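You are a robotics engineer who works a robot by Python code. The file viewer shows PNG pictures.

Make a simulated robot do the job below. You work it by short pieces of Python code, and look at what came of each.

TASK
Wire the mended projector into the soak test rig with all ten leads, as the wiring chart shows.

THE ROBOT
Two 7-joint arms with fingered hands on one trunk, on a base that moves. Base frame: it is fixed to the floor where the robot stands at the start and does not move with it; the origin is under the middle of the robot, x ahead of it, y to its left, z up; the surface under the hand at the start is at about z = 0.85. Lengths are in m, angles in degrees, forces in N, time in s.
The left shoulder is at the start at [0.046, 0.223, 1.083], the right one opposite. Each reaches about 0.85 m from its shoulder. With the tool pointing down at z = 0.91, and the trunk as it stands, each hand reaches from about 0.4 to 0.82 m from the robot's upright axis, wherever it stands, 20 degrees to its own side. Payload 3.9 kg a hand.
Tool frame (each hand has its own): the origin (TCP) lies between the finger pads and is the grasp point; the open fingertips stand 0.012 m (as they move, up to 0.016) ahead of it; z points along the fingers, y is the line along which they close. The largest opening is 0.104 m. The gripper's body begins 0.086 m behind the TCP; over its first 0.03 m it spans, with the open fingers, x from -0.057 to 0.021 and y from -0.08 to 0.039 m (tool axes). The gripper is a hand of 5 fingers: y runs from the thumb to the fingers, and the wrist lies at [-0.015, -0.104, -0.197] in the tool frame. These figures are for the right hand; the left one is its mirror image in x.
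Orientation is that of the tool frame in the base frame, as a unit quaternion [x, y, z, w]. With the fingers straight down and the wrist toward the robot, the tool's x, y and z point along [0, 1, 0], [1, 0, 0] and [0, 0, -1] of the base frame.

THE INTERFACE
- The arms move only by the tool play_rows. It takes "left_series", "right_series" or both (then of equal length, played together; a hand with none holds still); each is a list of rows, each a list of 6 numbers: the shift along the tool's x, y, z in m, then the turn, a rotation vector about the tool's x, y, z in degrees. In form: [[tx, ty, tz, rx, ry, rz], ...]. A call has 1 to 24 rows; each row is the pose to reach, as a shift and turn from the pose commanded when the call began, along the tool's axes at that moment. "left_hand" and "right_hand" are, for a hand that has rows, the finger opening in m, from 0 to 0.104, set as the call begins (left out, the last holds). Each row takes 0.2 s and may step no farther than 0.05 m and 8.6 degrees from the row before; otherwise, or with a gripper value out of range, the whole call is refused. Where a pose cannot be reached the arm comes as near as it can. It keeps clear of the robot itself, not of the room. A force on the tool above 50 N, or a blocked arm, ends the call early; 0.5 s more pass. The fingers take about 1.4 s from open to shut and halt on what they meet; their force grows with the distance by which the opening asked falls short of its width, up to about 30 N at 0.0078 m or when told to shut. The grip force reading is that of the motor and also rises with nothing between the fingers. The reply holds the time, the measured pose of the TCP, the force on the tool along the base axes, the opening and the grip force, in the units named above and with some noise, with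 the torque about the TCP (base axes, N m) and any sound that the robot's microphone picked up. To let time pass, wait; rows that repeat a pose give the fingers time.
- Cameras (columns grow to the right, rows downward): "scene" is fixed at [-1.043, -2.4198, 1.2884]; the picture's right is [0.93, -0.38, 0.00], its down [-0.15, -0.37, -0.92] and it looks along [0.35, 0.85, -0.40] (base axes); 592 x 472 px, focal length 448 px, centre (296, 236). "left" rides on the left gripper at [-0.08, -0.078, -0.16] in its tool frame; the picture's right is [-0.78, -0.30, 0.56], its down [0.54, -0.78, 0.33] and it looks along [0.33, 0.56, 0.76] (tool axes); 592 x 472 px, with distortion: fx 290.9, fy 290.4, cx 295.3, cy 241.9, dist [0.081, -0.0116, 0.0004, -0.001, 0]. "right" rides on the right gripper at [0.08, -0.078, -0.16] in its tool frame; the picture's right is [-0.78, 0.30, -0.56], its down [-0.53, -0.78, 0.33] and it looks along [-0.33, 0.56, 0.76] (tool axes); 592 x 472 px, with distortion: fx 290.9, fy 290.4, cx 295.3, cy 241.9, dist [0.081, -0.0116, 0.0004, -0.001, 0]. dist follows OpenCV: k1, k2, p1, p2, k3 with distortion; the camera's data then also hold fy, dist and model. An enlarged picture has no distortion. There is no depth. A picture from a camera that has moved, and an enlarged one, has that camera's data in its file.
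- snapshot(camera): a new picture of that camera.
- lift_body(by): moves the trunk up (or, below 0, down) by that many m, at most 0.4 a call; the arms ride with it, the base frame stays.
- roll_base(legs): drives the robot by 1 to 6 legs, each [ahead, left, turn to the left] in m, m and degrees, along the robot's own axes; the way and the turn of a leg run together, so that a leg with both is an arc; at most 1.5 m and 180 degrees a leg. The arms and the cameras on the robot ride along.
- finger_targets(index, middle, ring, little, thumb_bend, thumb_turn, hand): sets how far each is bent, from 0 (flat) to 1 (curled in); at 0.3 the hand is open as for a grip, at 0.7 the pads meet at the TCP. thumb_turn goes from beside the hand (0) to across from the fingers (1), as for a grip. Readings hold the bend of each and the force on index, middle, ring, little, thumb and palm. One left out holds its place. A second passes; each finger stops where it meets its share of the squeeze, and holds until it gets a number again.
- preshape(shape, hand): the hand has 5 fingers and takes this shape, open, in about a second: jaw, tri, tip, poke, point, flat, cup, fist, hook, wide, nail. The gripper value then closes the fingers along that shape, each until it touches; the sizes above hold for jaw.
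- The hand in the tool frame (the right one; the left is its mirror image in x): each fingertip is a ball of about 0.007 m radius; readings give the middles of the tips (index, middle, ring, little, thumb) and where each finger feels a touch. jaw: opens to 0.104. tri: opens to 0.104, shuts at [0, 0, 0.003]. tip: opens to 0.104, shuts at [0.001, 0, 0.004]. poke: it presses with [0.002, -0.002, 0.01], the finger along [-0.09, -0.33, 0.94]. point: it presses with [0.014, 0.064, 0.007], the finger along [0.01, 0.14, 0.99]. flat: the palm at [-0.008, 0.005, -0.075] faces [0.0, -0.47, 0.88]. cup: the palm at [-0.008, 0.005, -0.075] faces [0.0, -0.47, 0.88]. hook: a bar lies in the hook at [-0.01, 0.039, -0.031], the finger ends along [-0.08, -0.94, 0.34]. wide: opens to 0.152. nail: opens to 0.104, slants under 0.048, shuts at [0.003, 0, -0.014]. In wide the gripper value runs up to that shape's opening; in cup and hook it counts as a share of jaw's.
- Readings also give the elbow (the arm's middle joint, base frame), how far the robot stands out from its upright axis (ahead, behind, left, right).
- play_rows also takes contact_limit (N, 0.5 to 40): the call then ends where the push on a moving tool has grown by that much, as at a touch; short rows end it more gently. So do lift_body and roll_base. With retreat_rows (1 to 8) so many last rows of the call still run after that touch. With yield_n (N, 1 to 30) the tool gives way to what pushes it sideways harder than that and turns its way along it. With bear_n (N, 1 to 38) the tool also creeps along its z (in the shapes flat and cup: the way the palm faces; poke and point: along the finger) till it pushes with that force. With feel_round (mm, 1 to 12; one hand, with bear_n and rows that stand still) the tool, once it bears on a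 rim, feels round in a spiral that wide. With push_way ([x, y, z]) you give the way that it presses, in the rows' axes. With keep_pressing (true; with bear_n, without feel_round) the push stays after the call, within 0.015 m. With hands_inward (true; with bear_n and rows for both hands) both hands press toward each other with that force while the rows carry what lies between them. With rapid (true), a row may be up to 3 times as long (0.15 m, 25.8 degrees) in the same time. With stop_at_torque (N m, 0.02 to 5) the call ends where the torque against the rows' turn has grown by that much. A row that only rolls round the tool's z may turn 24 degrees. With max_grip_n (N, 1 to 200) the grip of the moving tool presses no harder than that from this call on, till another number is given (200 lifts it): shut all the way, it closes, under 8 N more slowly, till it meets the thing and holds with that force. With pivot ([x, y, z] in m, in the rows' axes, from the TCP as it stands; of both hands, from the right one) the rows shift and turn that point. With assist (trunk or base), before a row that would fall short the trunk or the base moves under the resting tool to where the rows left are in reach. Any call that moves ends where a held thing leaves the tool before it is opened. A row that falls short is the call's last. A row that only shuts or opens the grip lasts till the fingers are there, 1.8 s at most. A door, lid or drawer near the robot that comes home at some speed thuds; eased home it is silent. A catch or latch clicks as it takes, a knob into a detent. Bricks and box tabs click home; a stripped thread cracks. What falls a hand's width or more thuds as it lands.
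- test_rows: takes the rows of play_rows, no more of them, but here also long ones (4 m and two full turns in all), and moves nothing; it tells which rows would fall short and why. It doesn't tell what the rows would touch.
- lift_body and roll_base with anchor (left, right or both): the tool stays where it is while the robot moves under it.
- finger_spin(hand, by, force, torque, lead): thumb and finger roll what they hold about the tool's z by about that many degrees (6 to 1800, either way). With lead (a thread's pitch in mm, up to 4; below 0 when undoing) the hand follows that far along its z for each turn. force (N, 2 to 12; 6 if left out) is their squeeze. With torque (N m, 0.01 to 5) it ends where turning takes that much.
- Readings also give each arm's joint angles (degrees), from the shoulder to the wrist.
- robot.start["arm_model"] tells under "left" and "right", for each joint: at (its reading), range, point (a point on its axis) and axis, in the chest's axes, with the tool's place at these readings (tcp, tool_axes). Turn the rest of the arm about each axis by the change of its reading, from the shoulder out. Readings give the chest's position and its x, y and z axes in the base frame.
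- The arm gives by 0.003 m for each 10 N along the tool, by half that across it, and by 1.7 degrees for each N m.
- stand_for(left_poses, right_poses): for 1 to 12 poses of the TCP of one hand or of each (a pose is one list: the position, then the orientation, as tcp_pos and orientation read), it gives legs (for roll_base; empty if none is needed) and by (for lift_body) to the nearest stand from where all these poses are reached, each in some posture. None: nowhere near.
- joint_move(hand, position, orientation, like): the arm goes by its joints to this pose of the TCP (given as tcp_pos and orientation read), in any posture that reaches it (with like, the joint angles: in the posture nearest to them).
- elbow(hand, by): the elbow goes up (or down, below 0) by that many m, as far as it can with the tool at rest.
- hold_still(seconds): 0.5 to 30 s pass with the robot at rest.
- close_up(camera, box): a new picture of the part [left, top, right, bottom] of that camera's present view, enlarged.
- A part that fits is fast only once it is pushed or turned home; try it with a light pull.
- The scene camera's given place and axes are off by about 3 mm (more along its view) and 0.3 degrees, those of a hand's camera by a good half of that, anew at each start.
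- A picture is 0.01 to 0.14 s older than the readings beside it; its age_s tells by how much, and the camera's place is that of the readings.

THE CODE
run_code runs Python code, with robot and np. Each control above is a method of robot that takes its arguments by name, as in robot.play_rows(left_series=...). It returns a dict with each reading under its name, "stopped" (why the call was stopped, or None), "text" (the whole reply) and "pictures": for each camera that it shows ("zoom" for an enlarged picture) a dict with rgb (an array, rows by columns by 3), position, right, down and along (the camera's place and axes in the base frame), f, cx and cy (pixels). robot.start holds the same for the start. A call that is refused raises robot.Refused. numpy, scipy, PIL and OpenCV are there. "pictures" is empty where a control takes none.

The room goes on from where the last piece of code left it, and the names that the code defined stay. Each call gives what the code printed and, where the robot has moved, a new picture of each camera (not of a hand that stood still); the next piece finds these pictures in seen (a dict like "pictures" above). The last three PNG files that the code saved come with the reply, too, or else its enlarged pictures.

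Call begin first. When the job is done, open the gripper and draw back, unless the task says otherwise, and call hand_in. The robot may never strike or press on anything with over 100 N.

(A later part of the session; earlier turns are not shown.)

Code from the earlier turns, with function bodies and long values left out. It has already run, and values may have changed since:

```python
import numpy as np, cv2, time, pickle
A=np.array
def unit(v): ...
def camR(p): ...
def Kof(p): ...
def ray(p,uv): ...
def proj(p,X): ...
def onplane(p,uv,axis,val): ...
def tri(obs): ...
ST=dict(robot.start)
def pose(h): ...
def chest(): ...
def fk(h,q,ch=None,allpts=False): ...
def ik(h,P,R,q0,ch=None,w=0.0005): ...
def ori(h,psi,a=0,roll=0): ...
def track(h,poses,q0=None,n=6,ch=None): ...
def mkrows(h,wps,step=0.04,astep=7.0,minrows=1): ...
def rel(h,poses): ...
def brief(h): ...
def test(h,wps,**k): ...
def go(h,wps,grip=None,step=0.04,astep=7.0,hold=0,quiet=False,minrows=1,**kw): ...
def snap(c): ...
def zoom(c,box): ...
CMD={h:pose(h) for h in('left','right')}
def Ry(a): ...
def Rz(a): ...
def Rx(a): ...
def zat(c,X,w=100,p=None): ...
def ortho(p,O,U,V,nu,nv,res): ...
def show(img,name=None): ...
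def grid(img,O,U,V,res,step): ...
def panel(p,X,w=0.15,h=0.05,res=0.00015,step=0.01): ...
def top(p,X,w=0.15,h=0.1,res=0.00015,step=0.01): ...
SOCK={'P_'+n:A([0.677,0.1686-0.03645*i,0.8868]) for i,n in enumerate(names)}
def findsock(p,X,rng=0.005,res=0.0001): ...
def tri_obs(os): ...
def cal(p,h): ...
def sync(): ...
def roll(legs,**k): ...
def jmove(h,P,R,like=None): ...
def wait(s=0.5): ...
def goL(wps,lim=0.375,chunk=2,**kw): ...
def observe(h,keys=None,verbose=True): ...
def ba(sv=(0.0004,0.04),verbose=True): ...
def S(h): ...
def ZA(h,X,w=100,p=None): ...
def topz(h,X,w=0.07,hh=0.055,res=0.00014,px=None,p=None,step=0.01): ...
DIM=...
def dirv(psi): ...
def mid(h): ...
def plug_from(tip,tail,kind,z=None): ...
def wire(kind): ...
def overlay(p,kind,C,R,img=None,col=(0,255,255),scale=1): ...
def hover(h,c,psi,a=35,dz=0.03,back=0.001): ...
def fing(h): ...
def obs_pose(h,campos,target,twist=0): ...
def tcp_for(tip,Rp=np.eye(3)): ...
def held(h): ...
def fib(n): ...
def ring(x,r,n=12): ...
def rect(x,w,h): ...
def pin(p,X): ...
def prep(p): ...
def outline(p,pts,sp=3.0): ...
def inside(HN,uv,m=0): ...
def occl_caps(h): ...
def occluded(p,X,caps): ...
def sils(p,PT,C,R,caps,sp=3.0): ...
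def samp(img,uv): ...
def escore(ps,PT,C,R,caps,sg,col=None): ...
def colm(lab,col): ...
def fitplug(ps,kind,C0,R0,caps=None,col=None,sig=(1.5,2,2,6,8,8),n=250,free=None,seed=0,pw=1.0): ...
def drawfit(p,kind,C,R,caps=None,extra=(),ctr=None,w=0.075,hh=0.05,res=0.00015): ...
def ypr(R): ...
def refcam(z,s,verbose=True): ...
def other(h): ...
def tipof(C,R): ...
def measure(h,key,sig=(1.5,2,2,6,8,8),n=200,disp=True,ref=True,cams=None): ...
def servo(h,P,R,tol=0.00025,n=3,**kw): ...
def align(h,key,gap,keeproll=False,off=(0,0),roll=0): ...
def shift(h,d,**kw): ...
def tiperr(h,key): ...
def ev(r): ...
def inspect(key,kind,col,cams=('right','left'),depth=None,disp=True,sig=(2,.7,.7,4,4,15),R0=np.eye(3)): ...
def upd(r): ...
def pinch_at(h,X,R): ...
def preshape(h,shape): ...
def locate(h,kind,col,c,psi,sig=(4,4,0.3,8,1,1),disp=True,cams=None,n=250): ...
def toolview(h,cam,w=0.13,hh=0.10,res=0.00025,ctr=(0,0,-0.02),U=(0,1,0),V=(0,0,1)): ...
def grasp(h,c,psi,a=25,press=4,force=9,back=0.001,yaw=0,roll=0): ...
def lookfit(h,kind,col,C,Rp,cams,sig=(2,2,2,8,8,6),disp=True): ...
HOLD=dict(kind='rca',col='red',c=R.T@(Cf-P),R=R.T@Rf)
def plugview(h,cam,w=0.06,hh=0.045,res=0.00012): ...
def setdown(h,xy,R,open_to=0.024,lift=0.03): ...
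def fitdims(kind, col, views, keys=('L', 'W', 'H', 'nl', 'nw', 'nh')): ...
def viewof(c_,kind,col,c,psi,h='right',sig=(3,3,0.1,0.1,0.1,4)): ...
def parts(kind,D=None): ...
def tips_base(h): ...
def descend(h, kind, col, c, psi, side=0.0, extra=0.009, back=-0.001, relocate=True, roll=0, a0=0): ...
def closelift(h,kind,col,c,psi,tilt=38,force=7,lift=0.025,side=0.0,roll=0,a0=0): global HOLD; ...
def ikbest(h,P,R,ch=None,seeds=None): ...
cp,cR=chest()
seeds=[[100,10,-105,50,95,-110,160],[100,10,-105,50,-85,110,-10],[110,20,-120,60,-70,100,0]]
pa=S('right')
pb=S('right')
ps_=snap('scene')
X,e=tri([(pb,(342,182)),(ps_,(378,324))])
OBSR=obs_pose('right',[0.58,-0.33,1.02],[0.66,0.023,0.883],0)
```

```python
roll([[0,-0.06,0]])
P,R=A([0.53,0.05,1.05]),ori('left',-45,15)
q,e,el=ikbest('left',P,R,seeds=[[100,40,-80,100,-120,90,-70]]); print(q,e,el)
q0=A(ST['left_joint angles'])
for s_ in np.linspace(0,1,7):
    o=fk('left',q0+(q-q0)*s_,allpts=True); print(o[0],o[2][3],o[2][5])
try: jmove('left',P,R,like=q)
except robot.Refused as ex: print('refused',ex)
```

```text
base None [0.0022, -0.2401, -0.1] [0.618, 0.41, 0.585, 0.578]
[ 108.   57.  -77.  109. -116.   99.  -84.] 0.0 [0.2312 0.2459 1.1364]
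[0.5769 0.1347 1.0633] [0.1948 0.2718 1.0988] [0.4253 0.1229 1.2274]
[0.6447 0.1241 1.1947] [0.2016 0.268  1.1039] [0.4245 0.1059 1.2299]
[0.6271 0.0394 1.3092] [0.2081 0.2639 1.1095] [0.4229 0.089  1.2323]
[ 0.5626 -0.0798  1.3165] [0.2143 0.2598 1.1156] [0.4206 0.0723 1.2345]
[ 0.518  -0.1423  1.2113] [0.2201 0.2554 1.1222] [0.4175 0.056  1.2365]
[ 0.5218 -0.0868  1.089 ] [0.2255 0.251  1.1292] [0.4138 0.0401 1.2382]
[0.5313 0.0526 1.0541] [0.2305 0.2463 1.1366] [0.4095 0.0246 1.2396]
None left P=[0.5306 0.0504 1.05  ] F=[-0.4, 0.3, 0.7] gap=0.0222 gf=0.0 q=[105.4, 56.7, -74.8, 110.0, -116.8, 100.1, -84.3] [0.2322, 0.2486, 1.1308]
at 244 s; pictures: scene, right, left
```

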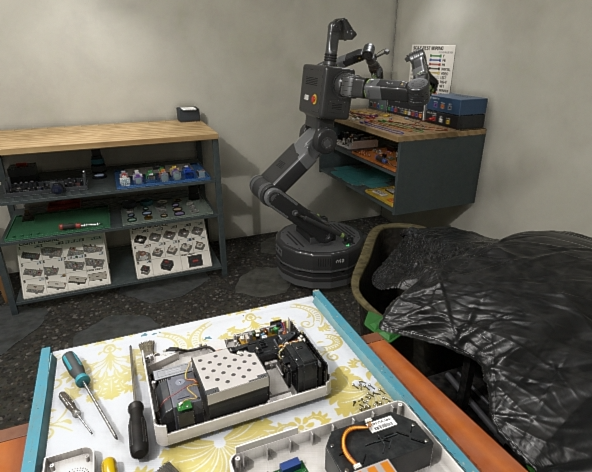

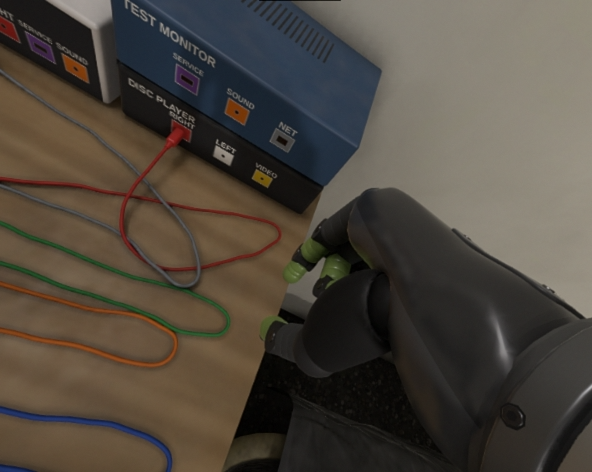

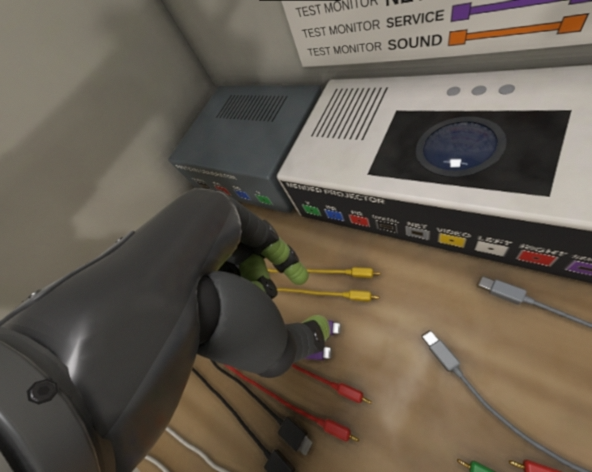

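```python
wp=[([0.55,0.0,0.94],ori('left',0,15)),([0.56,-0.033,0.895],ori('left',52,0))]
print(track('left',wp+[([0.56,-0.033,0.862],ori('left',52,0)),([0.56,-0.033,0.865],ori('left',52,38)),([0.66,0.023,0.886],ori('left',0,28))]))
print(test('left',wp+[([0.56,-0.033,0.862],ori('left',52,0)),([0.56,-0.033,0.865],ori('left',52,38))]))
go('left',wp); print(ST['left_elbow']); wait()
cb,psb=locate('left','net','grey',[0.562,-0.033],52)
```

```text
[(array([ 104.,   34.,  -95.,   96., -115.,  114.,  -30.]), np.float64(0.0), array([0.3218, 0.1512, 1.133 ])), (array([ 107.,    9., -123.,   44.,  -66.,  114.,  -10.]), np.float64(0.0), array([0.3637, 0.0181, 1.1479])), (array([ 104.,    8., -123.,   43.,  -67.,  111.,  -10.]), np.float64(0.0), array([0.3663, 0.0161, 1.1298])), (array([ 108.,    2., -134.,   63.,  -80.,  105.,   25.]), np.float64(0.0), array([ 0.3647, -0.0191,  1.1525])), (array([ 118.,   18., -138.,   77., -103.,   74.,  -21.]), np.float64(0.0), array([0.3397, 0.0747, 1.1997]))]
every row is in reach
left fingertips at the last pose, as now bent (base frame): [[0.545, -0.02, 0.862], [0.54, -0.064, 0.896], [0.531, -0.08, 0.893], [0.524, -0.09, 0.891], [0.576, -0.044, 0.862]]
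left P=[ 0.557  -0.0349  0.8965] F=[0.2, 0.2, 0.9] gap=0.0222 gf=0.0 q=[107.2, 10.0, -119.5, 46.3, -68.0, 115.3, -8.5]
[0.3644, 0.0253, 1.1457]
plug at [ 0.5619 -0.0359  0.8573] [55.3  0.1 -0.1] 61.8
at 248 s; pictures: scene, left, v0050.png
```

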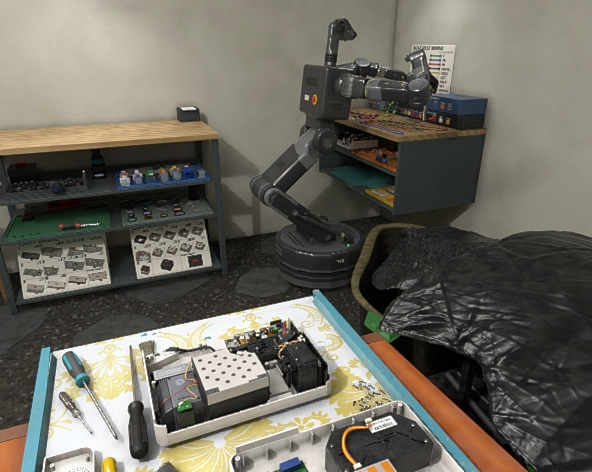

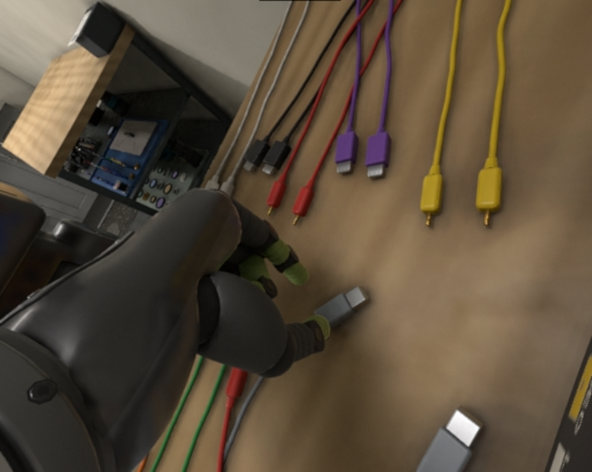

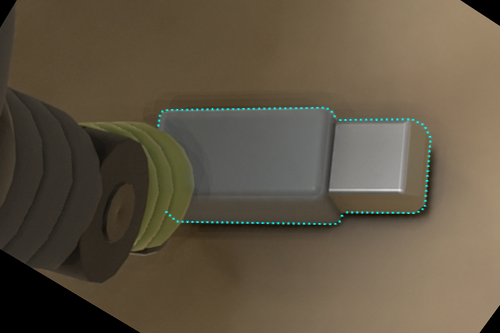

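```python
cb,psb,ok=descend('left','net','grey',cb,psb)
assert ok
closelift('left','net','grey',cb,psb)
s=SOCK['P_NET']
HOLD['R']=HOLD['R']@Ry(-2)
go('left',[tcp_for(s+[-0.075,-0.015,0.005],Rz(25)),tcp_for(s+[-0.022,0,0])],step=0.02,astep=5); fing('left')
P,R=obs_pose('right',[0.59,-0.35,1.0],[0.66,0.023,0.883],0); print(P,track('right',[(P,R)]),test('right',[(P,R)]))
```

```text
plug at [ 0.5628 -0.0348  0.8572] [55.1  0.  -0.1] 65.8
down: index z 0.8597 thumb z 0.8613 [[-0.0034, 0.0207, 0.0127], None, None, None, None] xy err [-0.1159  0.8054]
tips tool [-0.0012  0.0128  0.0048] [ 0.0009 -0.0136  0.0025] base [ 0.5532 -0.0256  0.8582] [ 0.5737 -0.0424  0.8605]
touch [[-0.0025, 0.0109, 0.0093], None, None, None, [-0.0003, -0.0071, 0.003]] ff [8.8, 0.0, 0.0, 0.0, 4.4, 0.0] gap 0.0088 F [0.2, 0.4, 4.0]
tips tool [-0.0011  0.0085  0.0033] [-0.0007 -0.0102  0.0019] base [ 0.5565 -0.0285  0.8863] [ 0.5712 -0.0401  0.8871]
touch [[-0.0008, 0.0079, 0.004], None, None, None, [-0.0014, -0.0074, 0.0019]] ff [5.8, 0.0, 0.0, 0.0, 5.9, 0.0] gap 0.0076 F [0.4, -1.2, 0.7]
left P=[0.6299 0.0237 0.8845] F=[0.3, 0.0, -0.7] gap=0.0076 gf=7.1 q=[114.8, 27.0, -125.4, 86.5, -113.0, 84.8, -18.9]
tips tool [-0.0011  0.0085  0.0033] [-0.0007 -0.0102  0.0019] base [0.6324 0.0322 0.8821] [0.6314 0.0135 0.8831]
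touch [[-0.0008, 0.0072, 0.0041], None, None, None, [-0.0007, -0.0071, 0.002]] ff [6.0, 0.1, 0.0, 0.1, 6.1, 0.0] gap 0.0076 F [0.3, 0.0, -0.7]
[ 0.5235 -0.1811  0.9284] [(array([ 64.,  28., -55.,  93., -88.,  61., -37.]), np.float64(0.0), array([ 0.2994, -0.5988,  0.94  ]))] every row is in reach
right fingertips at the last pose, as now bent (base frame): [[0.523, -0.174, 0.909], [0.51, -0.225, 0.931], [0.493, -0.233, 0.934], [0.482, -0.238, 0.934], [0.524, -0.177, 0.95]]
at 264 s; pictures: scene, left, 557_zoom.png
```

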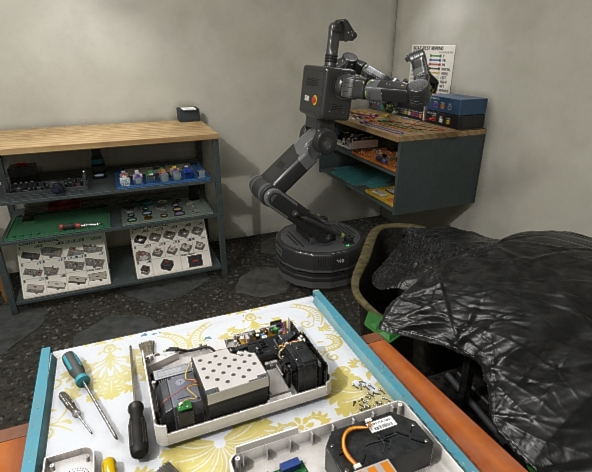

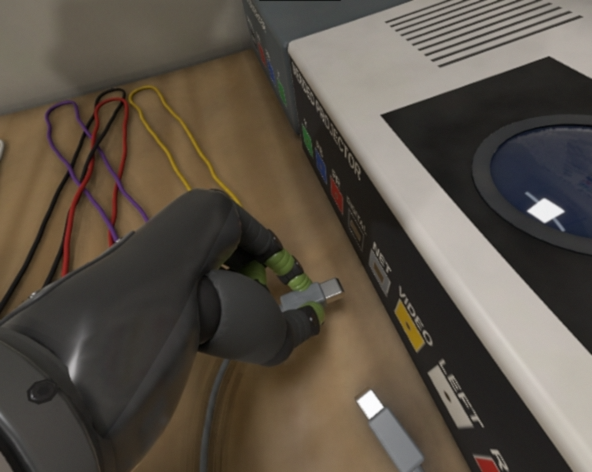

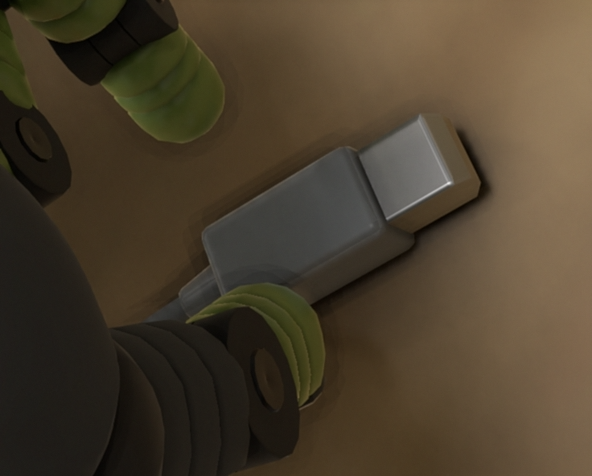

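```python
P,R=obs_pose('right',[0.58,-0.35,1.01],[0.66,0.023,0.883],0)
go('right',[(P,R)]); print(ST['right_elbow']); wait()
C0,R0=held('left'); H0=dict(HOLD)
Cf,Rf=measure('left','P_NET',sig=(2,2,2,5,7,5))
C1,R1,sc=fitplug(HOLD['ps'][:1],'net',C0,R0,occl_caps('left'),'grey',sig=(2,2,2,5,7,5)); print('own camera only',(tipof(C1,R1)-s)*1000,ypr(R1))
```

```text
right P=[ 0.517  -0.1789  0.9357] F=[-0.8, 0.3, 0.1] gap=0.0253 gf=0.0 q=[64.2, 28.3, -54.9, 97.2, -91.2, 61.9, -30.7]
[0.3, -0.6019, 0.9452]
cam shift mm [ 0.83 -0.77 -0.07] 0.77
cam shift mm [ 0.57 -1.28 -3.3 ] 0.85
tip-sock mm [-26.     1.27  -1.05] ypr [ 3.2  6.3 -3.7] score 75.3 moved [-4.3 -1.9 -2.9] gap 0.0077
own camera only [-25.9215   0.9872  -0.7871] [ 2.8  4.1 -7.4]
at 271 s; pictures: scene, right, v0051.png
```

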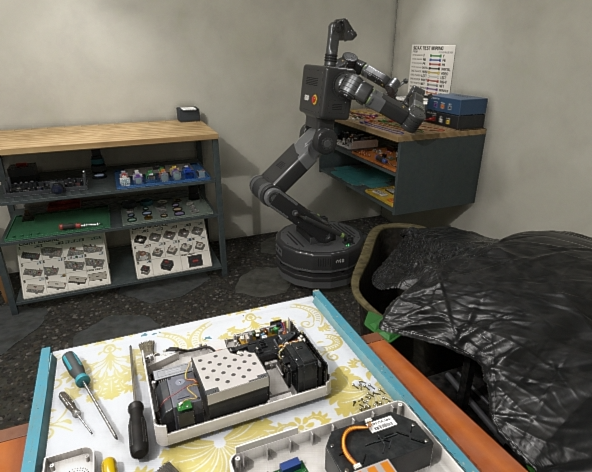

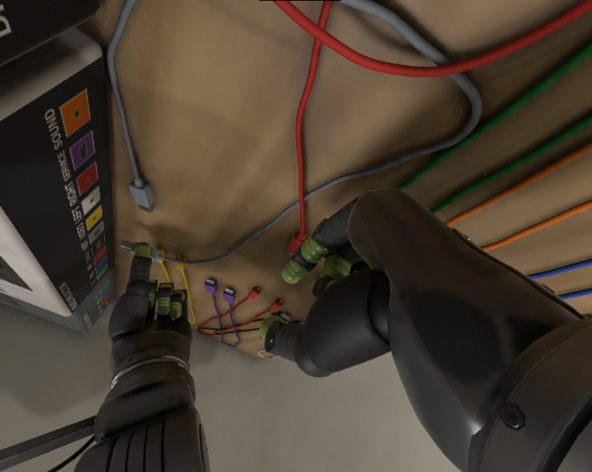

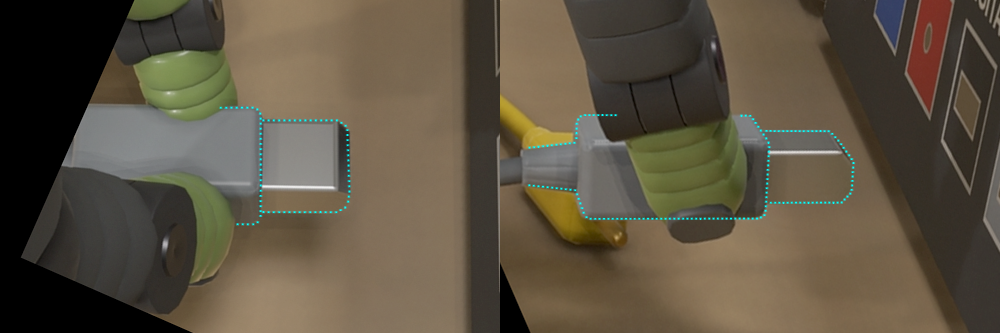

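```python
def align(h,key,gap,roll=0,pitch=3,off=(0,0)):
    Rp=Ry(-pitch)@Rx(ypr(held(h)[1])[2] if roll is None else roll)
    return servo(h,*tcp_for(SOCK[key]+[-gap,off[0],off[1]],Rp),step=0.01,astep=4,n=2)
def measure(h,key,sig=(1.5,2,2,6,8,8),n=160,disp=True,ref=True,cams=None):
    s=SOCK[key]; C,Rp=held(h); ctr=(C+s)/2 if np.linalg.norm(C-s)<0.06 else C
    ps=[]; shifts=[]
    for c_ in cams or (h,other(h)):
        p=S(c_); d=np.linalg.norm(ctr-p['position']); z=ZA(c_,ctr,max(99,0.095/d*291*(1+((proj(p,ctr)[0]-295)/291)**2)**.5),p)
        if ref:
            e=sockshift(z,key)
            if e is not None: SHIFT[c_]=e
            else: print(c_,'keeps old shift')
        z=dict(z); z['position']=z['position']+SHIFT[c_]; ps.append(z)
    Cc,rr=occl_caps(h); caps=(Cc+SHIFT[h],rr)
    Cf,Rf,sc=fitplug(ps,HOLD['kind'],C,Rp,caps,HOLD['col'],sig=sig,n=n)
    P,R=pose(h); HOLD['c']=R.T@(Cf-P); HOLD['R']=R.T@Rf
    print('tip-sock mm',((tipof(Cf,Rf)-s)*1000).round(2),'ypr',ypr(Rf),'score',round(sc,1),'moved',((Cf-C)*1000).round(1),'gap',ST[h+'_finger_gap'],'shifts',{k:(v*1000).round(1) for k,v in SHIFT.items()})
    HOLD['ps']=ps
    if disp: show(np.hstack([drawfit(p,HOLD['kind'],Cf,Rf,caps,[s],ctr=Cf+Rf[:,0]*0.014,w=0.075) for p in ps]))
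    return Cf,Rf
SHIFT={'left':A([0.83,-0.77,-0.07])/1000,'right':A([0.57,-1.28,-3.3])/1000}
def sockshift(z,key):
    s=SOCK[key]; o=z['position']; best=None
    if s[0]-o[0]<0.012: return None
    # try several depth offsets, since a grazing view turns a small x error into a large in-plane one
    for dx in(0,-0.001,0.001,-0.002,0.002,-0.003,0.003):
        d=unit(s+[dx,0,0]-o); g=o+d*(s[0]-o[0])/d[0]; r=findsock(z,g,rng=0.005,res=0.00015)
        if r and (best is None or r[1]>best[1]): best=r
        if best and best[1]>0.75: break
    if best is None or best[1]<0.55: return None
    d=unit(best[0]-o); e=s-best[0]; return e-d*(d@e)
align('left','P_NET',0.008); wait()
measure('left','P_NET',sig=(1.5,1.5,1.5,3,4,4)); fing('left')
```

```text
servo err mm [-0.12 -1.3   0.11] F [-0.4, -0.7, 0.1]
tip-sock mm [-8.42 -0.55  1.54] ypr [-1.1  6.3  1.3] score 82.5 moved [-0.2  1.3 -0.1] gap 0.0057 shifts {'left': array([ 0. , -0.4, -0.2]), 'right': array([ 0.6, -1.3, -3.3])}
tips tool [-0.0005  0.0093  0.0036] [-0.0015 -0.0106  0.0028] base [0.6512 0.0326 0.8854] [0.6508 0.0126 0.8853]
touch [[-0.0011, 0.0073, 0.0036], None, None, None, [0.0002, -0.0079, 0.0029]] ff [6.1, 0.0, 0.1, 0.0, 6.3, 0.1] gap 0.0057 F [0.3, -0.1, -0.8]
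at 278 s; pictures: scene, left, v0052.png
```

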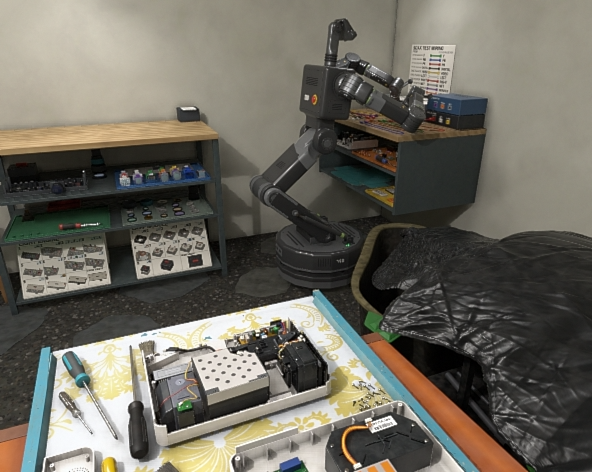

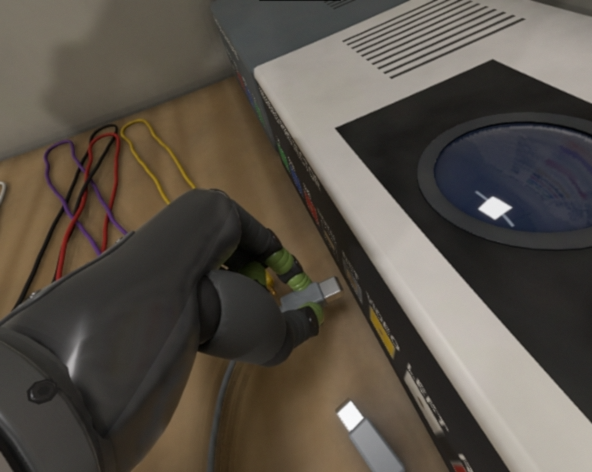

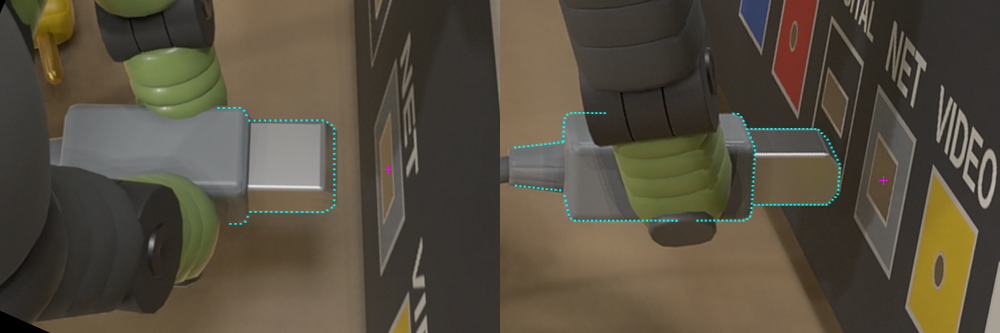

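```python
def trim(h,key,gap=0.002,tol=0.0006,tries=3,dz=0.0):
    for i in range(tries):
        e=tiperr(h,key)-[0,0,dz]
        shift(h,[-gap-e[0],-e[1],-e[2]],hold=2,quiet=True,step=0.004); wait()
        measure(h,key,sig=(1.2,1.2,1.2,2.5,3,3),disp=False,n=120); e=tiperr(h,key)-[0,0,dz]
        if np.abs(e[1:]).max()<tol: return True
    return np.abs(e[1:]).max()<2*tol
def feed(h,key,depth,fmax=11,step=0.0015,k=0.0003,grip=None,nmax=16,level=True):
    e=tiperr(h,key); pit=np.radians(ypr(held(h)[1])[1]); yaw=np.radians(ypr(held(h)[1])[0]); arm=np.linalg.norm(tipof(*held(h))-(pose(h)[0]+pose(h)[1]@mid(h)))
    corr=A([0,arm*np.sin(yaw),arm*np.sin(pit)]) if level else np.zeros(3)
    first=A([0,-e[1],-e[2]])*(0.7 if e[0]<0 else 0); F=np.zeros(3); done=0
    for i in range(nmax):
        x=tiperr(h,key)[0]
        want=np.clip((x+step-0.002)/0.006,0,1); d=A([step,0,0])+first+corr*max(0,want-done); done=max(done,want); first=np.zeros(3)
        lat=np.where(np.abs(F[1:])>1.0,F[1:],0); d[1:]+=np.clip(k*lat,-0.001,0.001)
        kw=dict(grip=0.0,max_grip_n=grip) if grip and x>0.002 else {}
        r=shift(h,d,hold=2,quiet=True,**kw); F=A(ST[h+'_force']); x=tiperr(h,key)
        print('x',(x*1000).round(1),'F',F,'gap',ST[h+'_finger_gap'],'ff',ST[h+'_finger forces'][0],ev(r),r['stopped'] or '')
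        if r['stopped'] or x[0]>depth or -F[0]>fmax or (x[0]<0.0015 and -F[0]>5): break
if trim('left','P_NET'):
    feed('left','P_NET',0.011,grip=10)
measure('left','P_NET',sig=(2,1,1,3,4,4),ref=False); fing('left')
```

```text
tip-sock mm [-2.37  0.42  1.57] ypr [0.  9.6 0.1] score 75.8 moved [ 1.9 -1.1  1.9] gap 0.0086 shifts {'left': array([ 1. , -0.9, -0.3]), 'right': array([ 0.6, -1.3, -3.3])}
left keeps old shift
right keeps old shift
tip-sock mm [-1.56 -1.71  0.34] ypr [-0.5 10.3 -0.1] score 89.5 moved [-0.5 -0.9 -0.1] gap 0.0084 shifts {'left': array([ 1. , -0.9, -0.3]), 'right': array([ 0.6, -1.3, -3.3])}
left keeps old shift
tip-sock mm [-1.81  0.44  0.58] ypr [ 1.  10.7  0.2] score 79.5 moved [ 0.5 -1.4 -1.1] gap 0.0084 shifts {'left': array([ 1. , -0.9, -0.3]), 'right': array([ 0.6, -1.3, -3.3])}
x [ 0.4 -2.   0.3] F [-0.1 -0.3  0.2] gap 0.0084 ff 6.7 [] 
x [ 0.9 -0.3  0.7] F [-0.2  0.5 -0.6] gap 0.0085 ff 6.4 [] 
x [ 3.9 -1.1  0.8] F [-2.5 -0.5  0.4] gap 0.0073 ff 6.4 [] 
x [5.3 0.8 2.6] F [-4.8  0.1 -1.2] gap 0.0074 ff 8.9 [] 
x [ 4.9 -0.2  3.4] F [-5.6 -0.3 -0.2] gap 0.0075 ff 9.5 [] 
x [ 5.7 -0.8  2.2] F [-7.7 -0.9  0.8] gap 0.008 ff 8.9 [] 
x [ 6.1 -0.6  2.1] F [-8.5 -0.7  0.2] gap 0.0074 ff 8.5 [] 
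x [8. 0. 3.] F [-8.3 -0.8  0.8] gap 0.0082 ff 8.9 [] 
x [10.   1.4  4.6] F [-11.1  -1.4   1.9] gap 0.0082 ff 8.7 [] 
tip-sock mm [8.91 0.57 1.41] ypr [-1.6  5.1 -0.4] score -8.2 moved [-1.4  0.4 -0.8] gap 0.0082 shifts {'left': array([ 1. , -0.9, -0.3]), 'right': array([ 0.6, -1.3, -3.3])}
tips tool [-0.0017  0.0117  0.0041] [ 0.     -0.0116  0.0032] base [0.6694 0.0393 0.8861] [0.6663 0.0162 0.8847]
touch [[-0.0011, 0.007, 0.0043], None, None, None, [-0.0002, -0.0081, 0.0022]] ff [8.7, 0.0, 0.0, 0.1, 10.9, 0.0] gap 0.0082 F [-11.1, -1.4, 1.9]
at 299 s; pictures: scene, left, v0053.png
```

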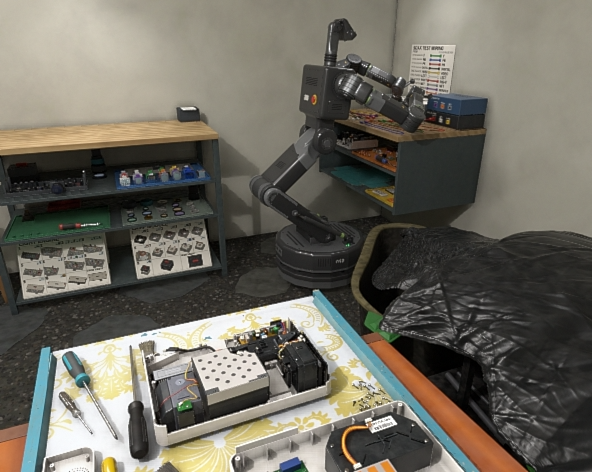

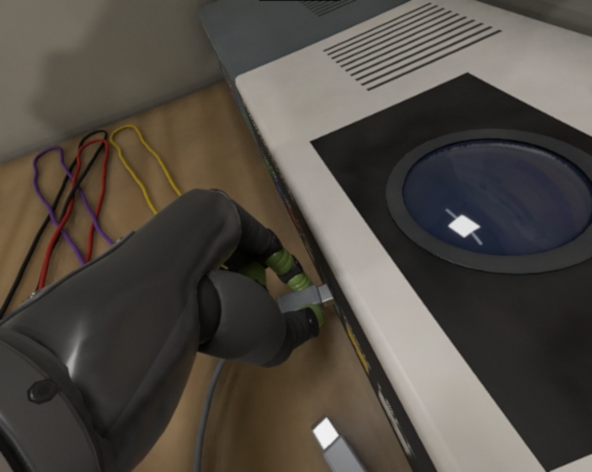

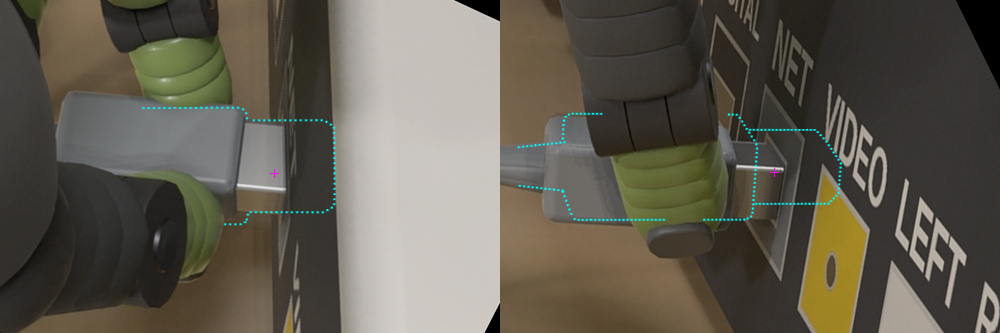

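```python
_sils0=sils
def sils(p,PT,C,R,caps,sp=3.0):
    return [(uv[X[:,0]<PANELX[0]],N[X[:,0]<PANELX[0]],X[X[:,0]<PANELX[0]]) for uv,N,X in _sils0(p,PT,C,R,caps,sp)]
PANELX=[0.6828]
def inspect(key,kind,col,cams=('right','left'),gap=0.001,disp=True,sig=(2.5,1,1,4,4,5),h=None):
    s=SOCK[key]; D=DIM[kind]; C=s+[-D['L']/2-gap,0,0]; ps=[]
    for c_ in cams:
        p=S(c_); d=np.linalg.norm(C-p['position']); z=dict(ZA(c_,C,max(99,0.09/d*291),p)); z['position']=z['position']+SHIFT[c_]; ps.append(z)
    caps=None
    if h: Cc,rr=occl_caps(h); caps=(Cc+SHIFT[h],rr)
    Cf,Rf,sc=fitplug(ps,kind,C,np.eye(3),caps,col,sig=sig,n=140)
    front=Cf+Rf[:,0]*D['L']/2
    print(key,'front-sock mm',((front-s)*1000).round(2),ypr(Rf),round(sc,1))
    if disp: show(np.hstack([drawfit(p,kind,Cf,Rf,caps,[s],ctr=Cf+[0.006,0,0],w=0.06,hh=0.04,res=0.00012) for p in ps]))
    return Cf,Rf
def release(h,kind,unload=0.003,extra=0.008,up=(-0.012,0,0.022)):
    shift(h,[-unload,0,0],hold=1,quiet=True); print('F before opening',ST[h+'_force'])
    shift(h,[0,0,0],grip=DIM[kind]['W']+extra,hold=2,quiet=True)
    if up is not None: shift(h,up,step=0.008,hold=1,quiet=True); wait()
release('left','net')
Cf,Rf=inspect('P_NET','net','grey',cams=('left','right'),gap=0.007,h='left')
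```

```text
F before opening [-5.7, -0.6, 0.0]
P_NET front-sock mm [-5.53  0.98 -1.48] [-2.9  3.1  1.3] 126.6
at 305 s; pictures: scene, left, v0054.png
```

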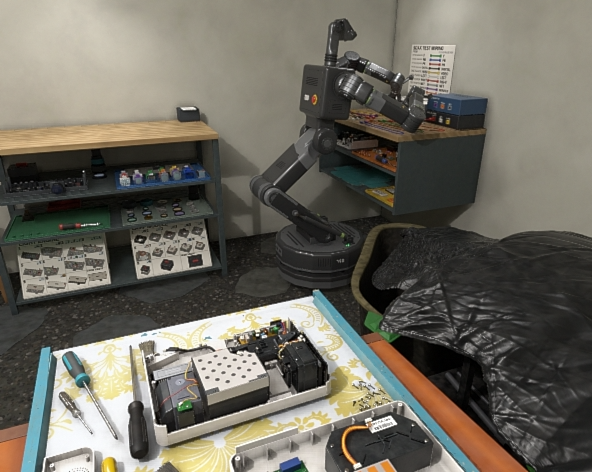

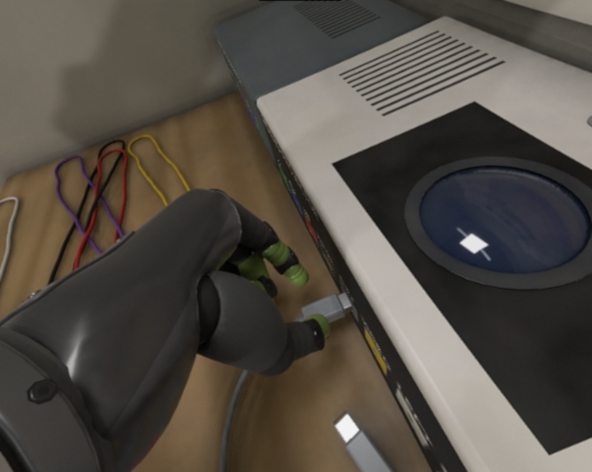

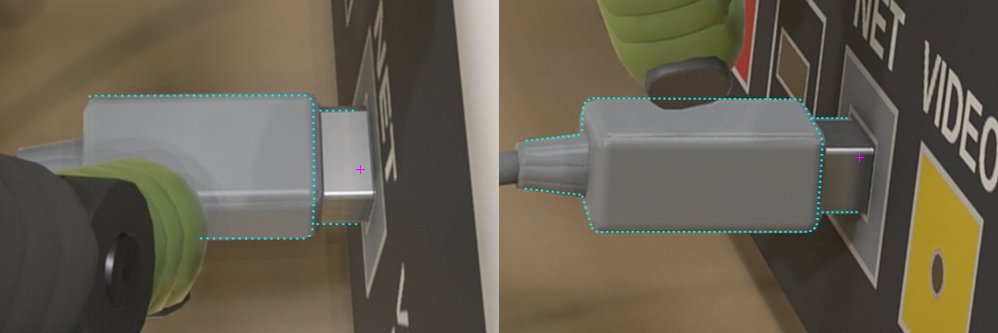

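```python
for k in('P_PB','P_PR','P_DIGITAL','P_VIDEO','P_LEFT','P_SERVICE','P_SOUND'):
    out=[]
    for c_ in('right','left'):
        z=dict(ZA(c_,SOCK[k],110)); z['position']=z['position']+SHIFT[c_]; e=sockshift(z,k); out.append(None if e is None else (-e*1000).round(2))
    print(k,out)
z=zoom('scene',[400,78,470,134]); show(z['rgb'])
```

```text
P_PB [None, array([0.8 , 0.25, 0.35])]
P_PR [None, array([0.85, 0.29, 0.34])]
P_DIGITAL [None, array([0.92, 0.4 , 0.36])]
P_VIDEO [array([ 0.16, -0.31, -0.69]), array([0.95, 0.52, 0.25])]
P_LEFT [array([ 0.14, -0.32, -0.63]), array([1.01, 0.6 , 0.16])]
P_SERVICE [array([ 0.1 , -0.33, -0.5 ]), None]
P_SOUND [array([ 0.01, -0.26, -0.37]), None]
at 305 s; pictures: v0055.png
```

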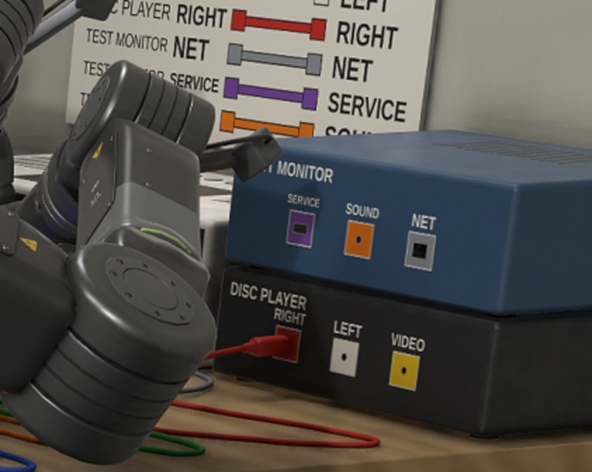

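```python
def regrip(h,key,kind,Cf,Rf,tilt=33,back=0.004,force=16,roll=0,dz=-0.0005):
    X=Cf-Rf[:,0]*back+[0,0,dz]-SHIFT[h]; R=ori(h,0,tilt,roll)
    Pn,_=pinch_at(h,X,R); Pm,Rm=pose(h); Pc,Rc=CMD[h]
    go(h,[(Pc+(Pn-R[:,2]*0.018)-Pm,R@Rm.T@Rc)],quiet=True,hold=1,astep=5)
    e=Pn-pose(h)[0]; r=shift(h,e,step=0.004,contact_limit=4,quiet=True)
    if r['stopped']: print('touched on the way down',pose(h)[0]-Pn,ST.get(h+'_touch')); return False
    e=Pn-pose(h)[0]
    if np.abs(e).max()>0.001: shift(h,e,hold=1,quiet=True)
    shift(h,[0,0,0],grip=0.0,max_grip_n=force,hold=3,quiet=True); fing(h); return True
def push(h,fmax=16,step=0.002,nmax=10,k=0.0002,travel=0.014):
    F=A(ST[h+'_force']); x0=pose(h)[0][0]
    for i in range(nmax):
        d=A([step,0,0]); d[1:]+=np.clip(k*np.where(np.abs(F[1:])>1.2,F[1:],0),-0.0008,0.0008)
        r=shift(h,d,hold=2,quiet=True); F=A(ST[h+'_force']); m=sum(tips_base(h))/2
        print('dx %.1f'%((pose(h)[0][0]-x0)*1000),'mid',m,'F',F,'ff',ST[h+'_finger forces'][0],ev(r),r['stopped'] or '')
        if r['stopped'] or -F[0]>fmax or pose(h)[0][0]-x0>travel or m[0]>0.6735: break
SHIFT['left']=SHIFT['left']-A([0.95,0.5,0.25])/1000
if regrip('left','P_NET','net',Cf,Rf): push('left')
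inspect('P_NET','net','grey',cams=('left','right'),h='left')
```

```text
tips tool [-0.0016  0.0113  0.0041] [ 0.0002 -0.0126  0.0027] base [0.6618 0.0371 0.88  ] [0.6596 0.0132 0.8803]
touch [[-0.0012, 0.0072, 0.0042], None, None, None, [0.0001, -0.0088, 0.0027]] ff [15.5, 0.0, 0.1, 0.0, 15.9, 0.1] gap 0.0096 F [0.1, -0.7, 1.1]
dx -0.1 mid [0.6605 0.0259 0.8786] F [-3.8 -0.4  0. ] ff 15.1 [] 
dx 0.9 mid [0.6615 0.0257 0.8781] F [-6.4 -1.1  0. ] ff 14.9 [] 
dx 1.1 mid [0.6617 0.0252 0.8787] F [-11.3  -0.7   0. ] ff 15.2 [] 
dx 1.3 mid [0.6619 0.0256 0.8782] F [-14.6  -1.4  -0.4] ff 14.5 [] 
dx 1.5 mid [0.6614 0.0266 0.8784] F [-17.   -0.9   0. ] ff 14.9 [] 
P_NET front-sock mm [-6.05  0.96 -2.07] [-4.  -4.4  2.3] 34.3
at 314 s; pictures: scene, right, left, v0056.png
```

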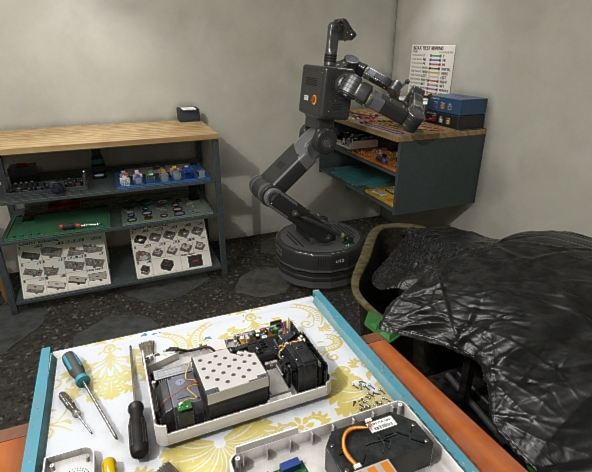

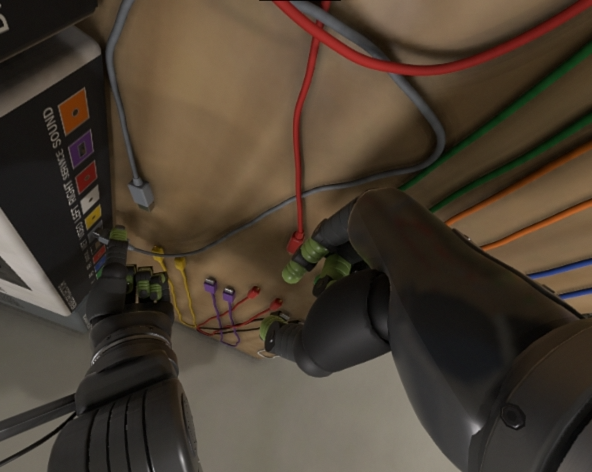

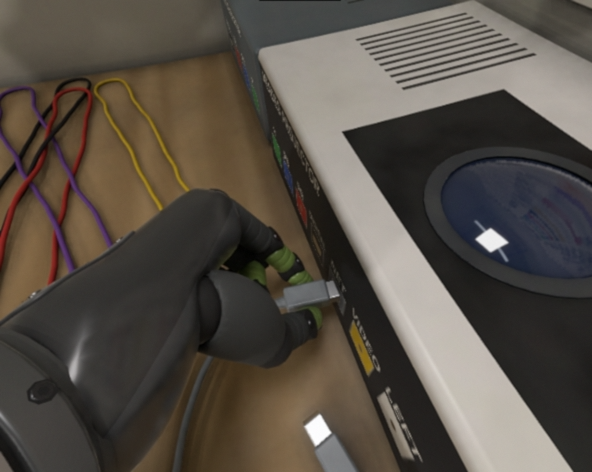

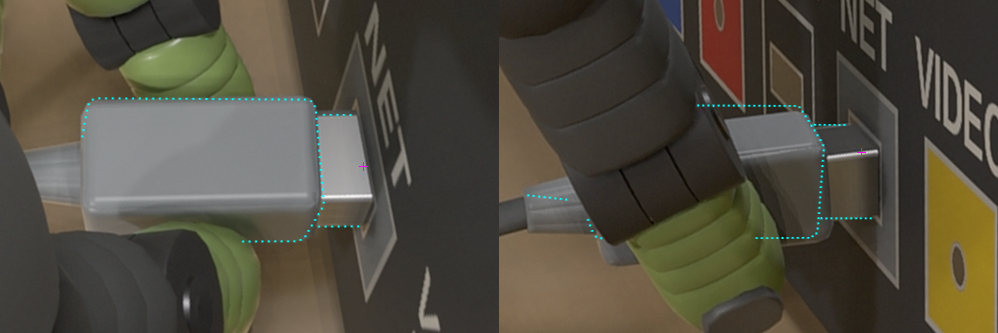

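```python
shift('left',[-0.007,0,0],hold=2,quiet=True); print(ST['left_force'])
for d in([0,-0.001,0.002],[0,-0.0005,0.002]):
    shift('left',d,hold=2,quiet=True); print(ST['left_force'],sum(tips_base('left'))/2)
def sideview(c_,X,w=0.06,hh=0.04,res=0.00012,N=(0,1,0)):
    p=S(c_); d=np.linalg.norm(X-p['position']); z=dict(ZA(c_,X,max(99,0.09/d*291),p)); z['position']=z['position']+SHIFT[c_]
    U,V=(([1,0,0],[0,0,-1]) if N==(0,1,0) else ([1,0,0],[0,-1,0]))
    im=ortho(z,X,U,V,int(w/res),int(hh/res),res); im=(255*(im/255.)**0.7).astype('u1')
    return grid(im,X,U,V,res,0.005)
s=SOCK['P_NET']
show(np.hstack([sideview('left',s+[-0.015,0,0.006],N=(0,0,1)),sideview('right',s+[-0.015,-0.006,0])]))
```

```text
[-6.7, 0.1, 0.6]
[-8.3, -0.5, -2.7] [0.6632 0.0252 0.8813]
[-6.1, -0.4, -3.9] [0.663  0.0243 0.8817]
at 316 s; pictures: scene, right, left, v0057.png
```

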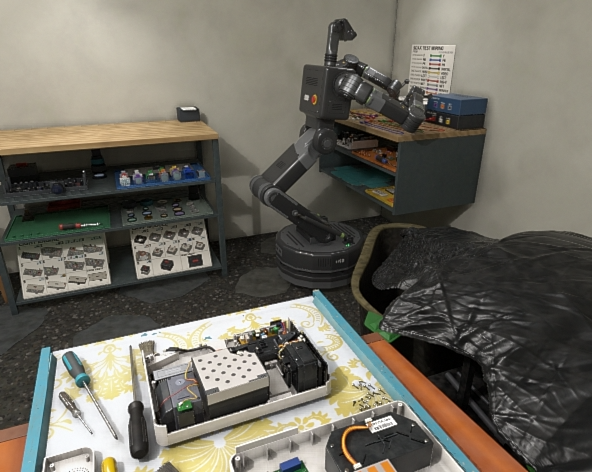

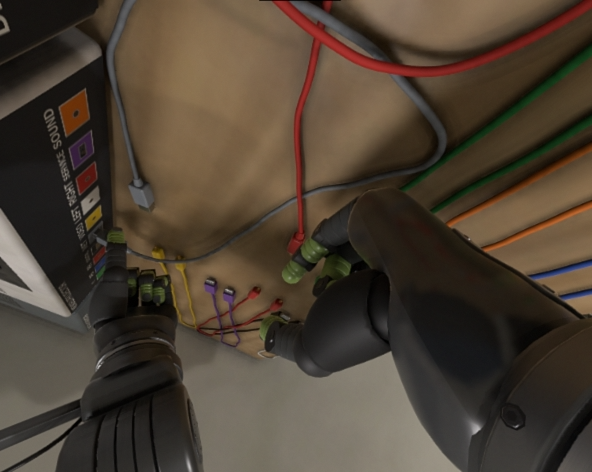

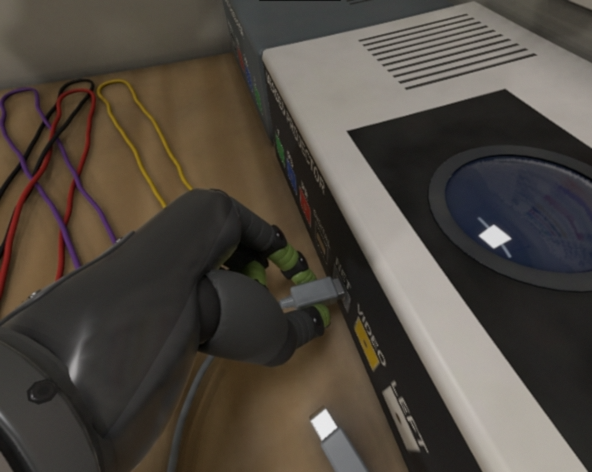

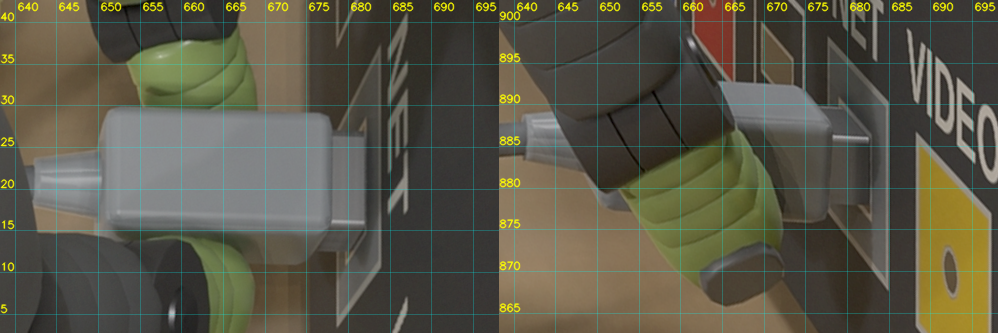

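```python
def pushw(h,target=11,n=8,amp=0.0012,xstop=0.6725):
    for i in range(n):
        F=A(ST[h+'_force']); dx=np.clip((target+F[0])*0.00055,-0.002,0.003)
        P,R=CMD[h]; P=P+[dx,np.clip(F[1]*0.00015,-.0005,.0005),0]
        r=go(h,[(P+[0,0,amp],R),(P+[0,amp,0],R),(P+[0,0,-amp],R),(P+[0,-amp,0],R),(P,R)],hold=2,quiet=True)
        m=sum(tips_base(h))/2; print('mid',m,'F',ST[h+'_force'],'ff',ST[h+'_finger forces'][0],ev(r),r['stopped'] or '')
        if r['stopped'] or m[0]>xstop: break
pushw('left',n=4)
show(np.hstack([sideview('left',s+[-0.015,0,0.006],N=(0,0,1)),sideview('right',s+[-0.015,-0.006,0])]))
```

```text
mid [0.6645 0.0246 0.8815] F [-11.5, -0.2, -3.4] ff 15.4 [] 
mid [0.664  0.0246 0.8816] F [-11.0, -1.3, -4.6] ff 14.9 [] 
mid [0.6639 0.0241 0.8811] F [-9.5, 1.2, -3.8] ff 15.9 [] 
mid [0.6644 0.0247 0.8813] F [-12.2, 0.3, -2.6] ff 15.5 []
at 322 s; pictures: scene, v0058.png
```

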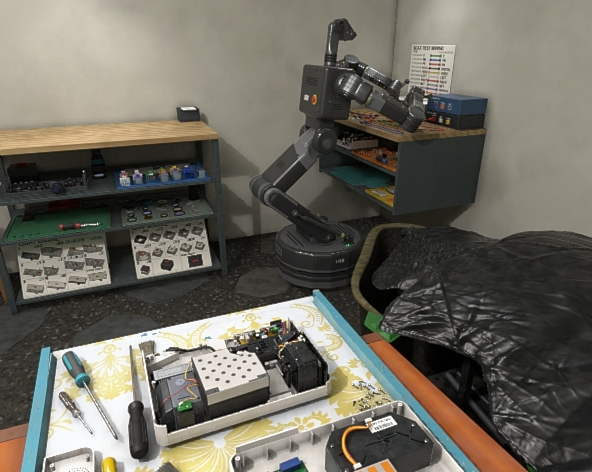

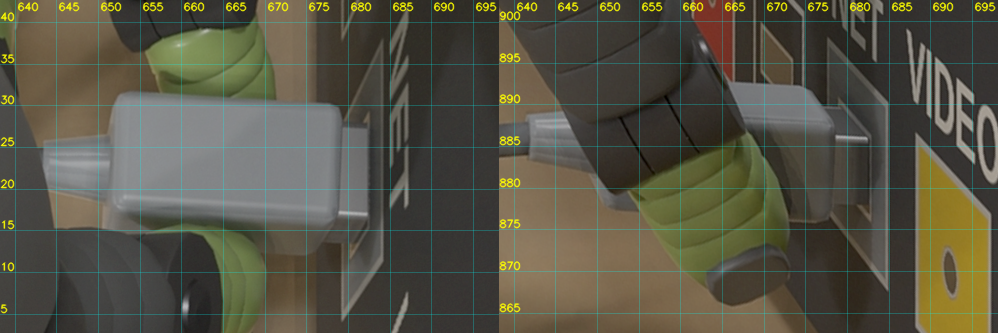

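```python
shift('left',[-0.006,0,-0.0015],hold=2,quiet=True); print(ST['left_force'])
shift('left',[0,0,0],grip=0.022,hold=2,quiet=True); wait()
a=sideview('right',s+[-0.015,-0.006,0])
m=sum(tips_base('left'))/2; print(m)
shift('left',A([0.6615,0.0243,0.8838])-m,hold=2,quiet=True); print(sum(tips_base('left'))/2)
shift('left',[0,0,0],grip=0.0,max_grip_n=22,hold=3,quiet=True); fing('left')
b=sideview('right',s+[-0.015,-0.006,0])
push('left',fmax=20,step=0.0025)
c_=sideview('right',s+[-0.015,-0.006,0]); d_=sideview('left',s+[-0.015,0,0.006],N=(0,0,1))
show(np.vstack([np.hstack([a,b]),np.hstack([c_,d_])]))
```

```text
[-2.9, 0.2, -2.9]
[0.6586 0.0243 0.8798]
[0.6633 0.024  0.8861]
tips tool [-0.0002  0.0094  0.0036] [ 0.0003 -0.0129  0.003 ] base [0.6635 0.034  0.8841] [0.6628 0.0117 0.8845]
touch [[-0.0007, 0.0068, 0.0041], None, None, None, [0.0003, -0.0082, 0.0032]] ff [21.0, 0.0, 0.0, 0.1, 20.9, 0.1] gap 0.0067 F [-0.4, -0.8, -0.4]
dx 0.5 mid [0.6642 0.0239 0.8848] F [-4.2  1.7  0.2] ff 21.9 [] 
dx 1.1 mid [0.6647 0.0234 0.8856] F [-6.6  0.   0.8] ff 21.9 [] 
dx 1.9 mid [0.6647 0.0248 0.8855] F [-12.2   0.5   0.7] ff 21.8 [] 
dx 6.0 mid [0.6688 0.0257 0.8852] F [-10.    0.2   0.1] ff 22.1 [] 
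dx 6.4 mid [0.6692 0.0256 0.885 ] F [-14.7  -0.4   0.5] ff 21.8 [] 
dx 8.3 mid [0.6701 0.0249 0.8865] F [-16.2  -0.7   0.7] ff 21.6 [] 
dx 9.2 mid [0.6704 0.0254 0.8867] F [-17.8  -1.1  -0.6] ff 21.6 [] 
dx 12.8 mid [0.6734 0.0252 0.8859] F [-19.   -0.3   2.1] ff 22.1 [] 
dx 13.3 mid [0.6739 0.0252 0.8861] F [-23.7  -1.5   1.6] ff 25.8 []
at 335 s; pictures: scene, right, left, v0059.png
```

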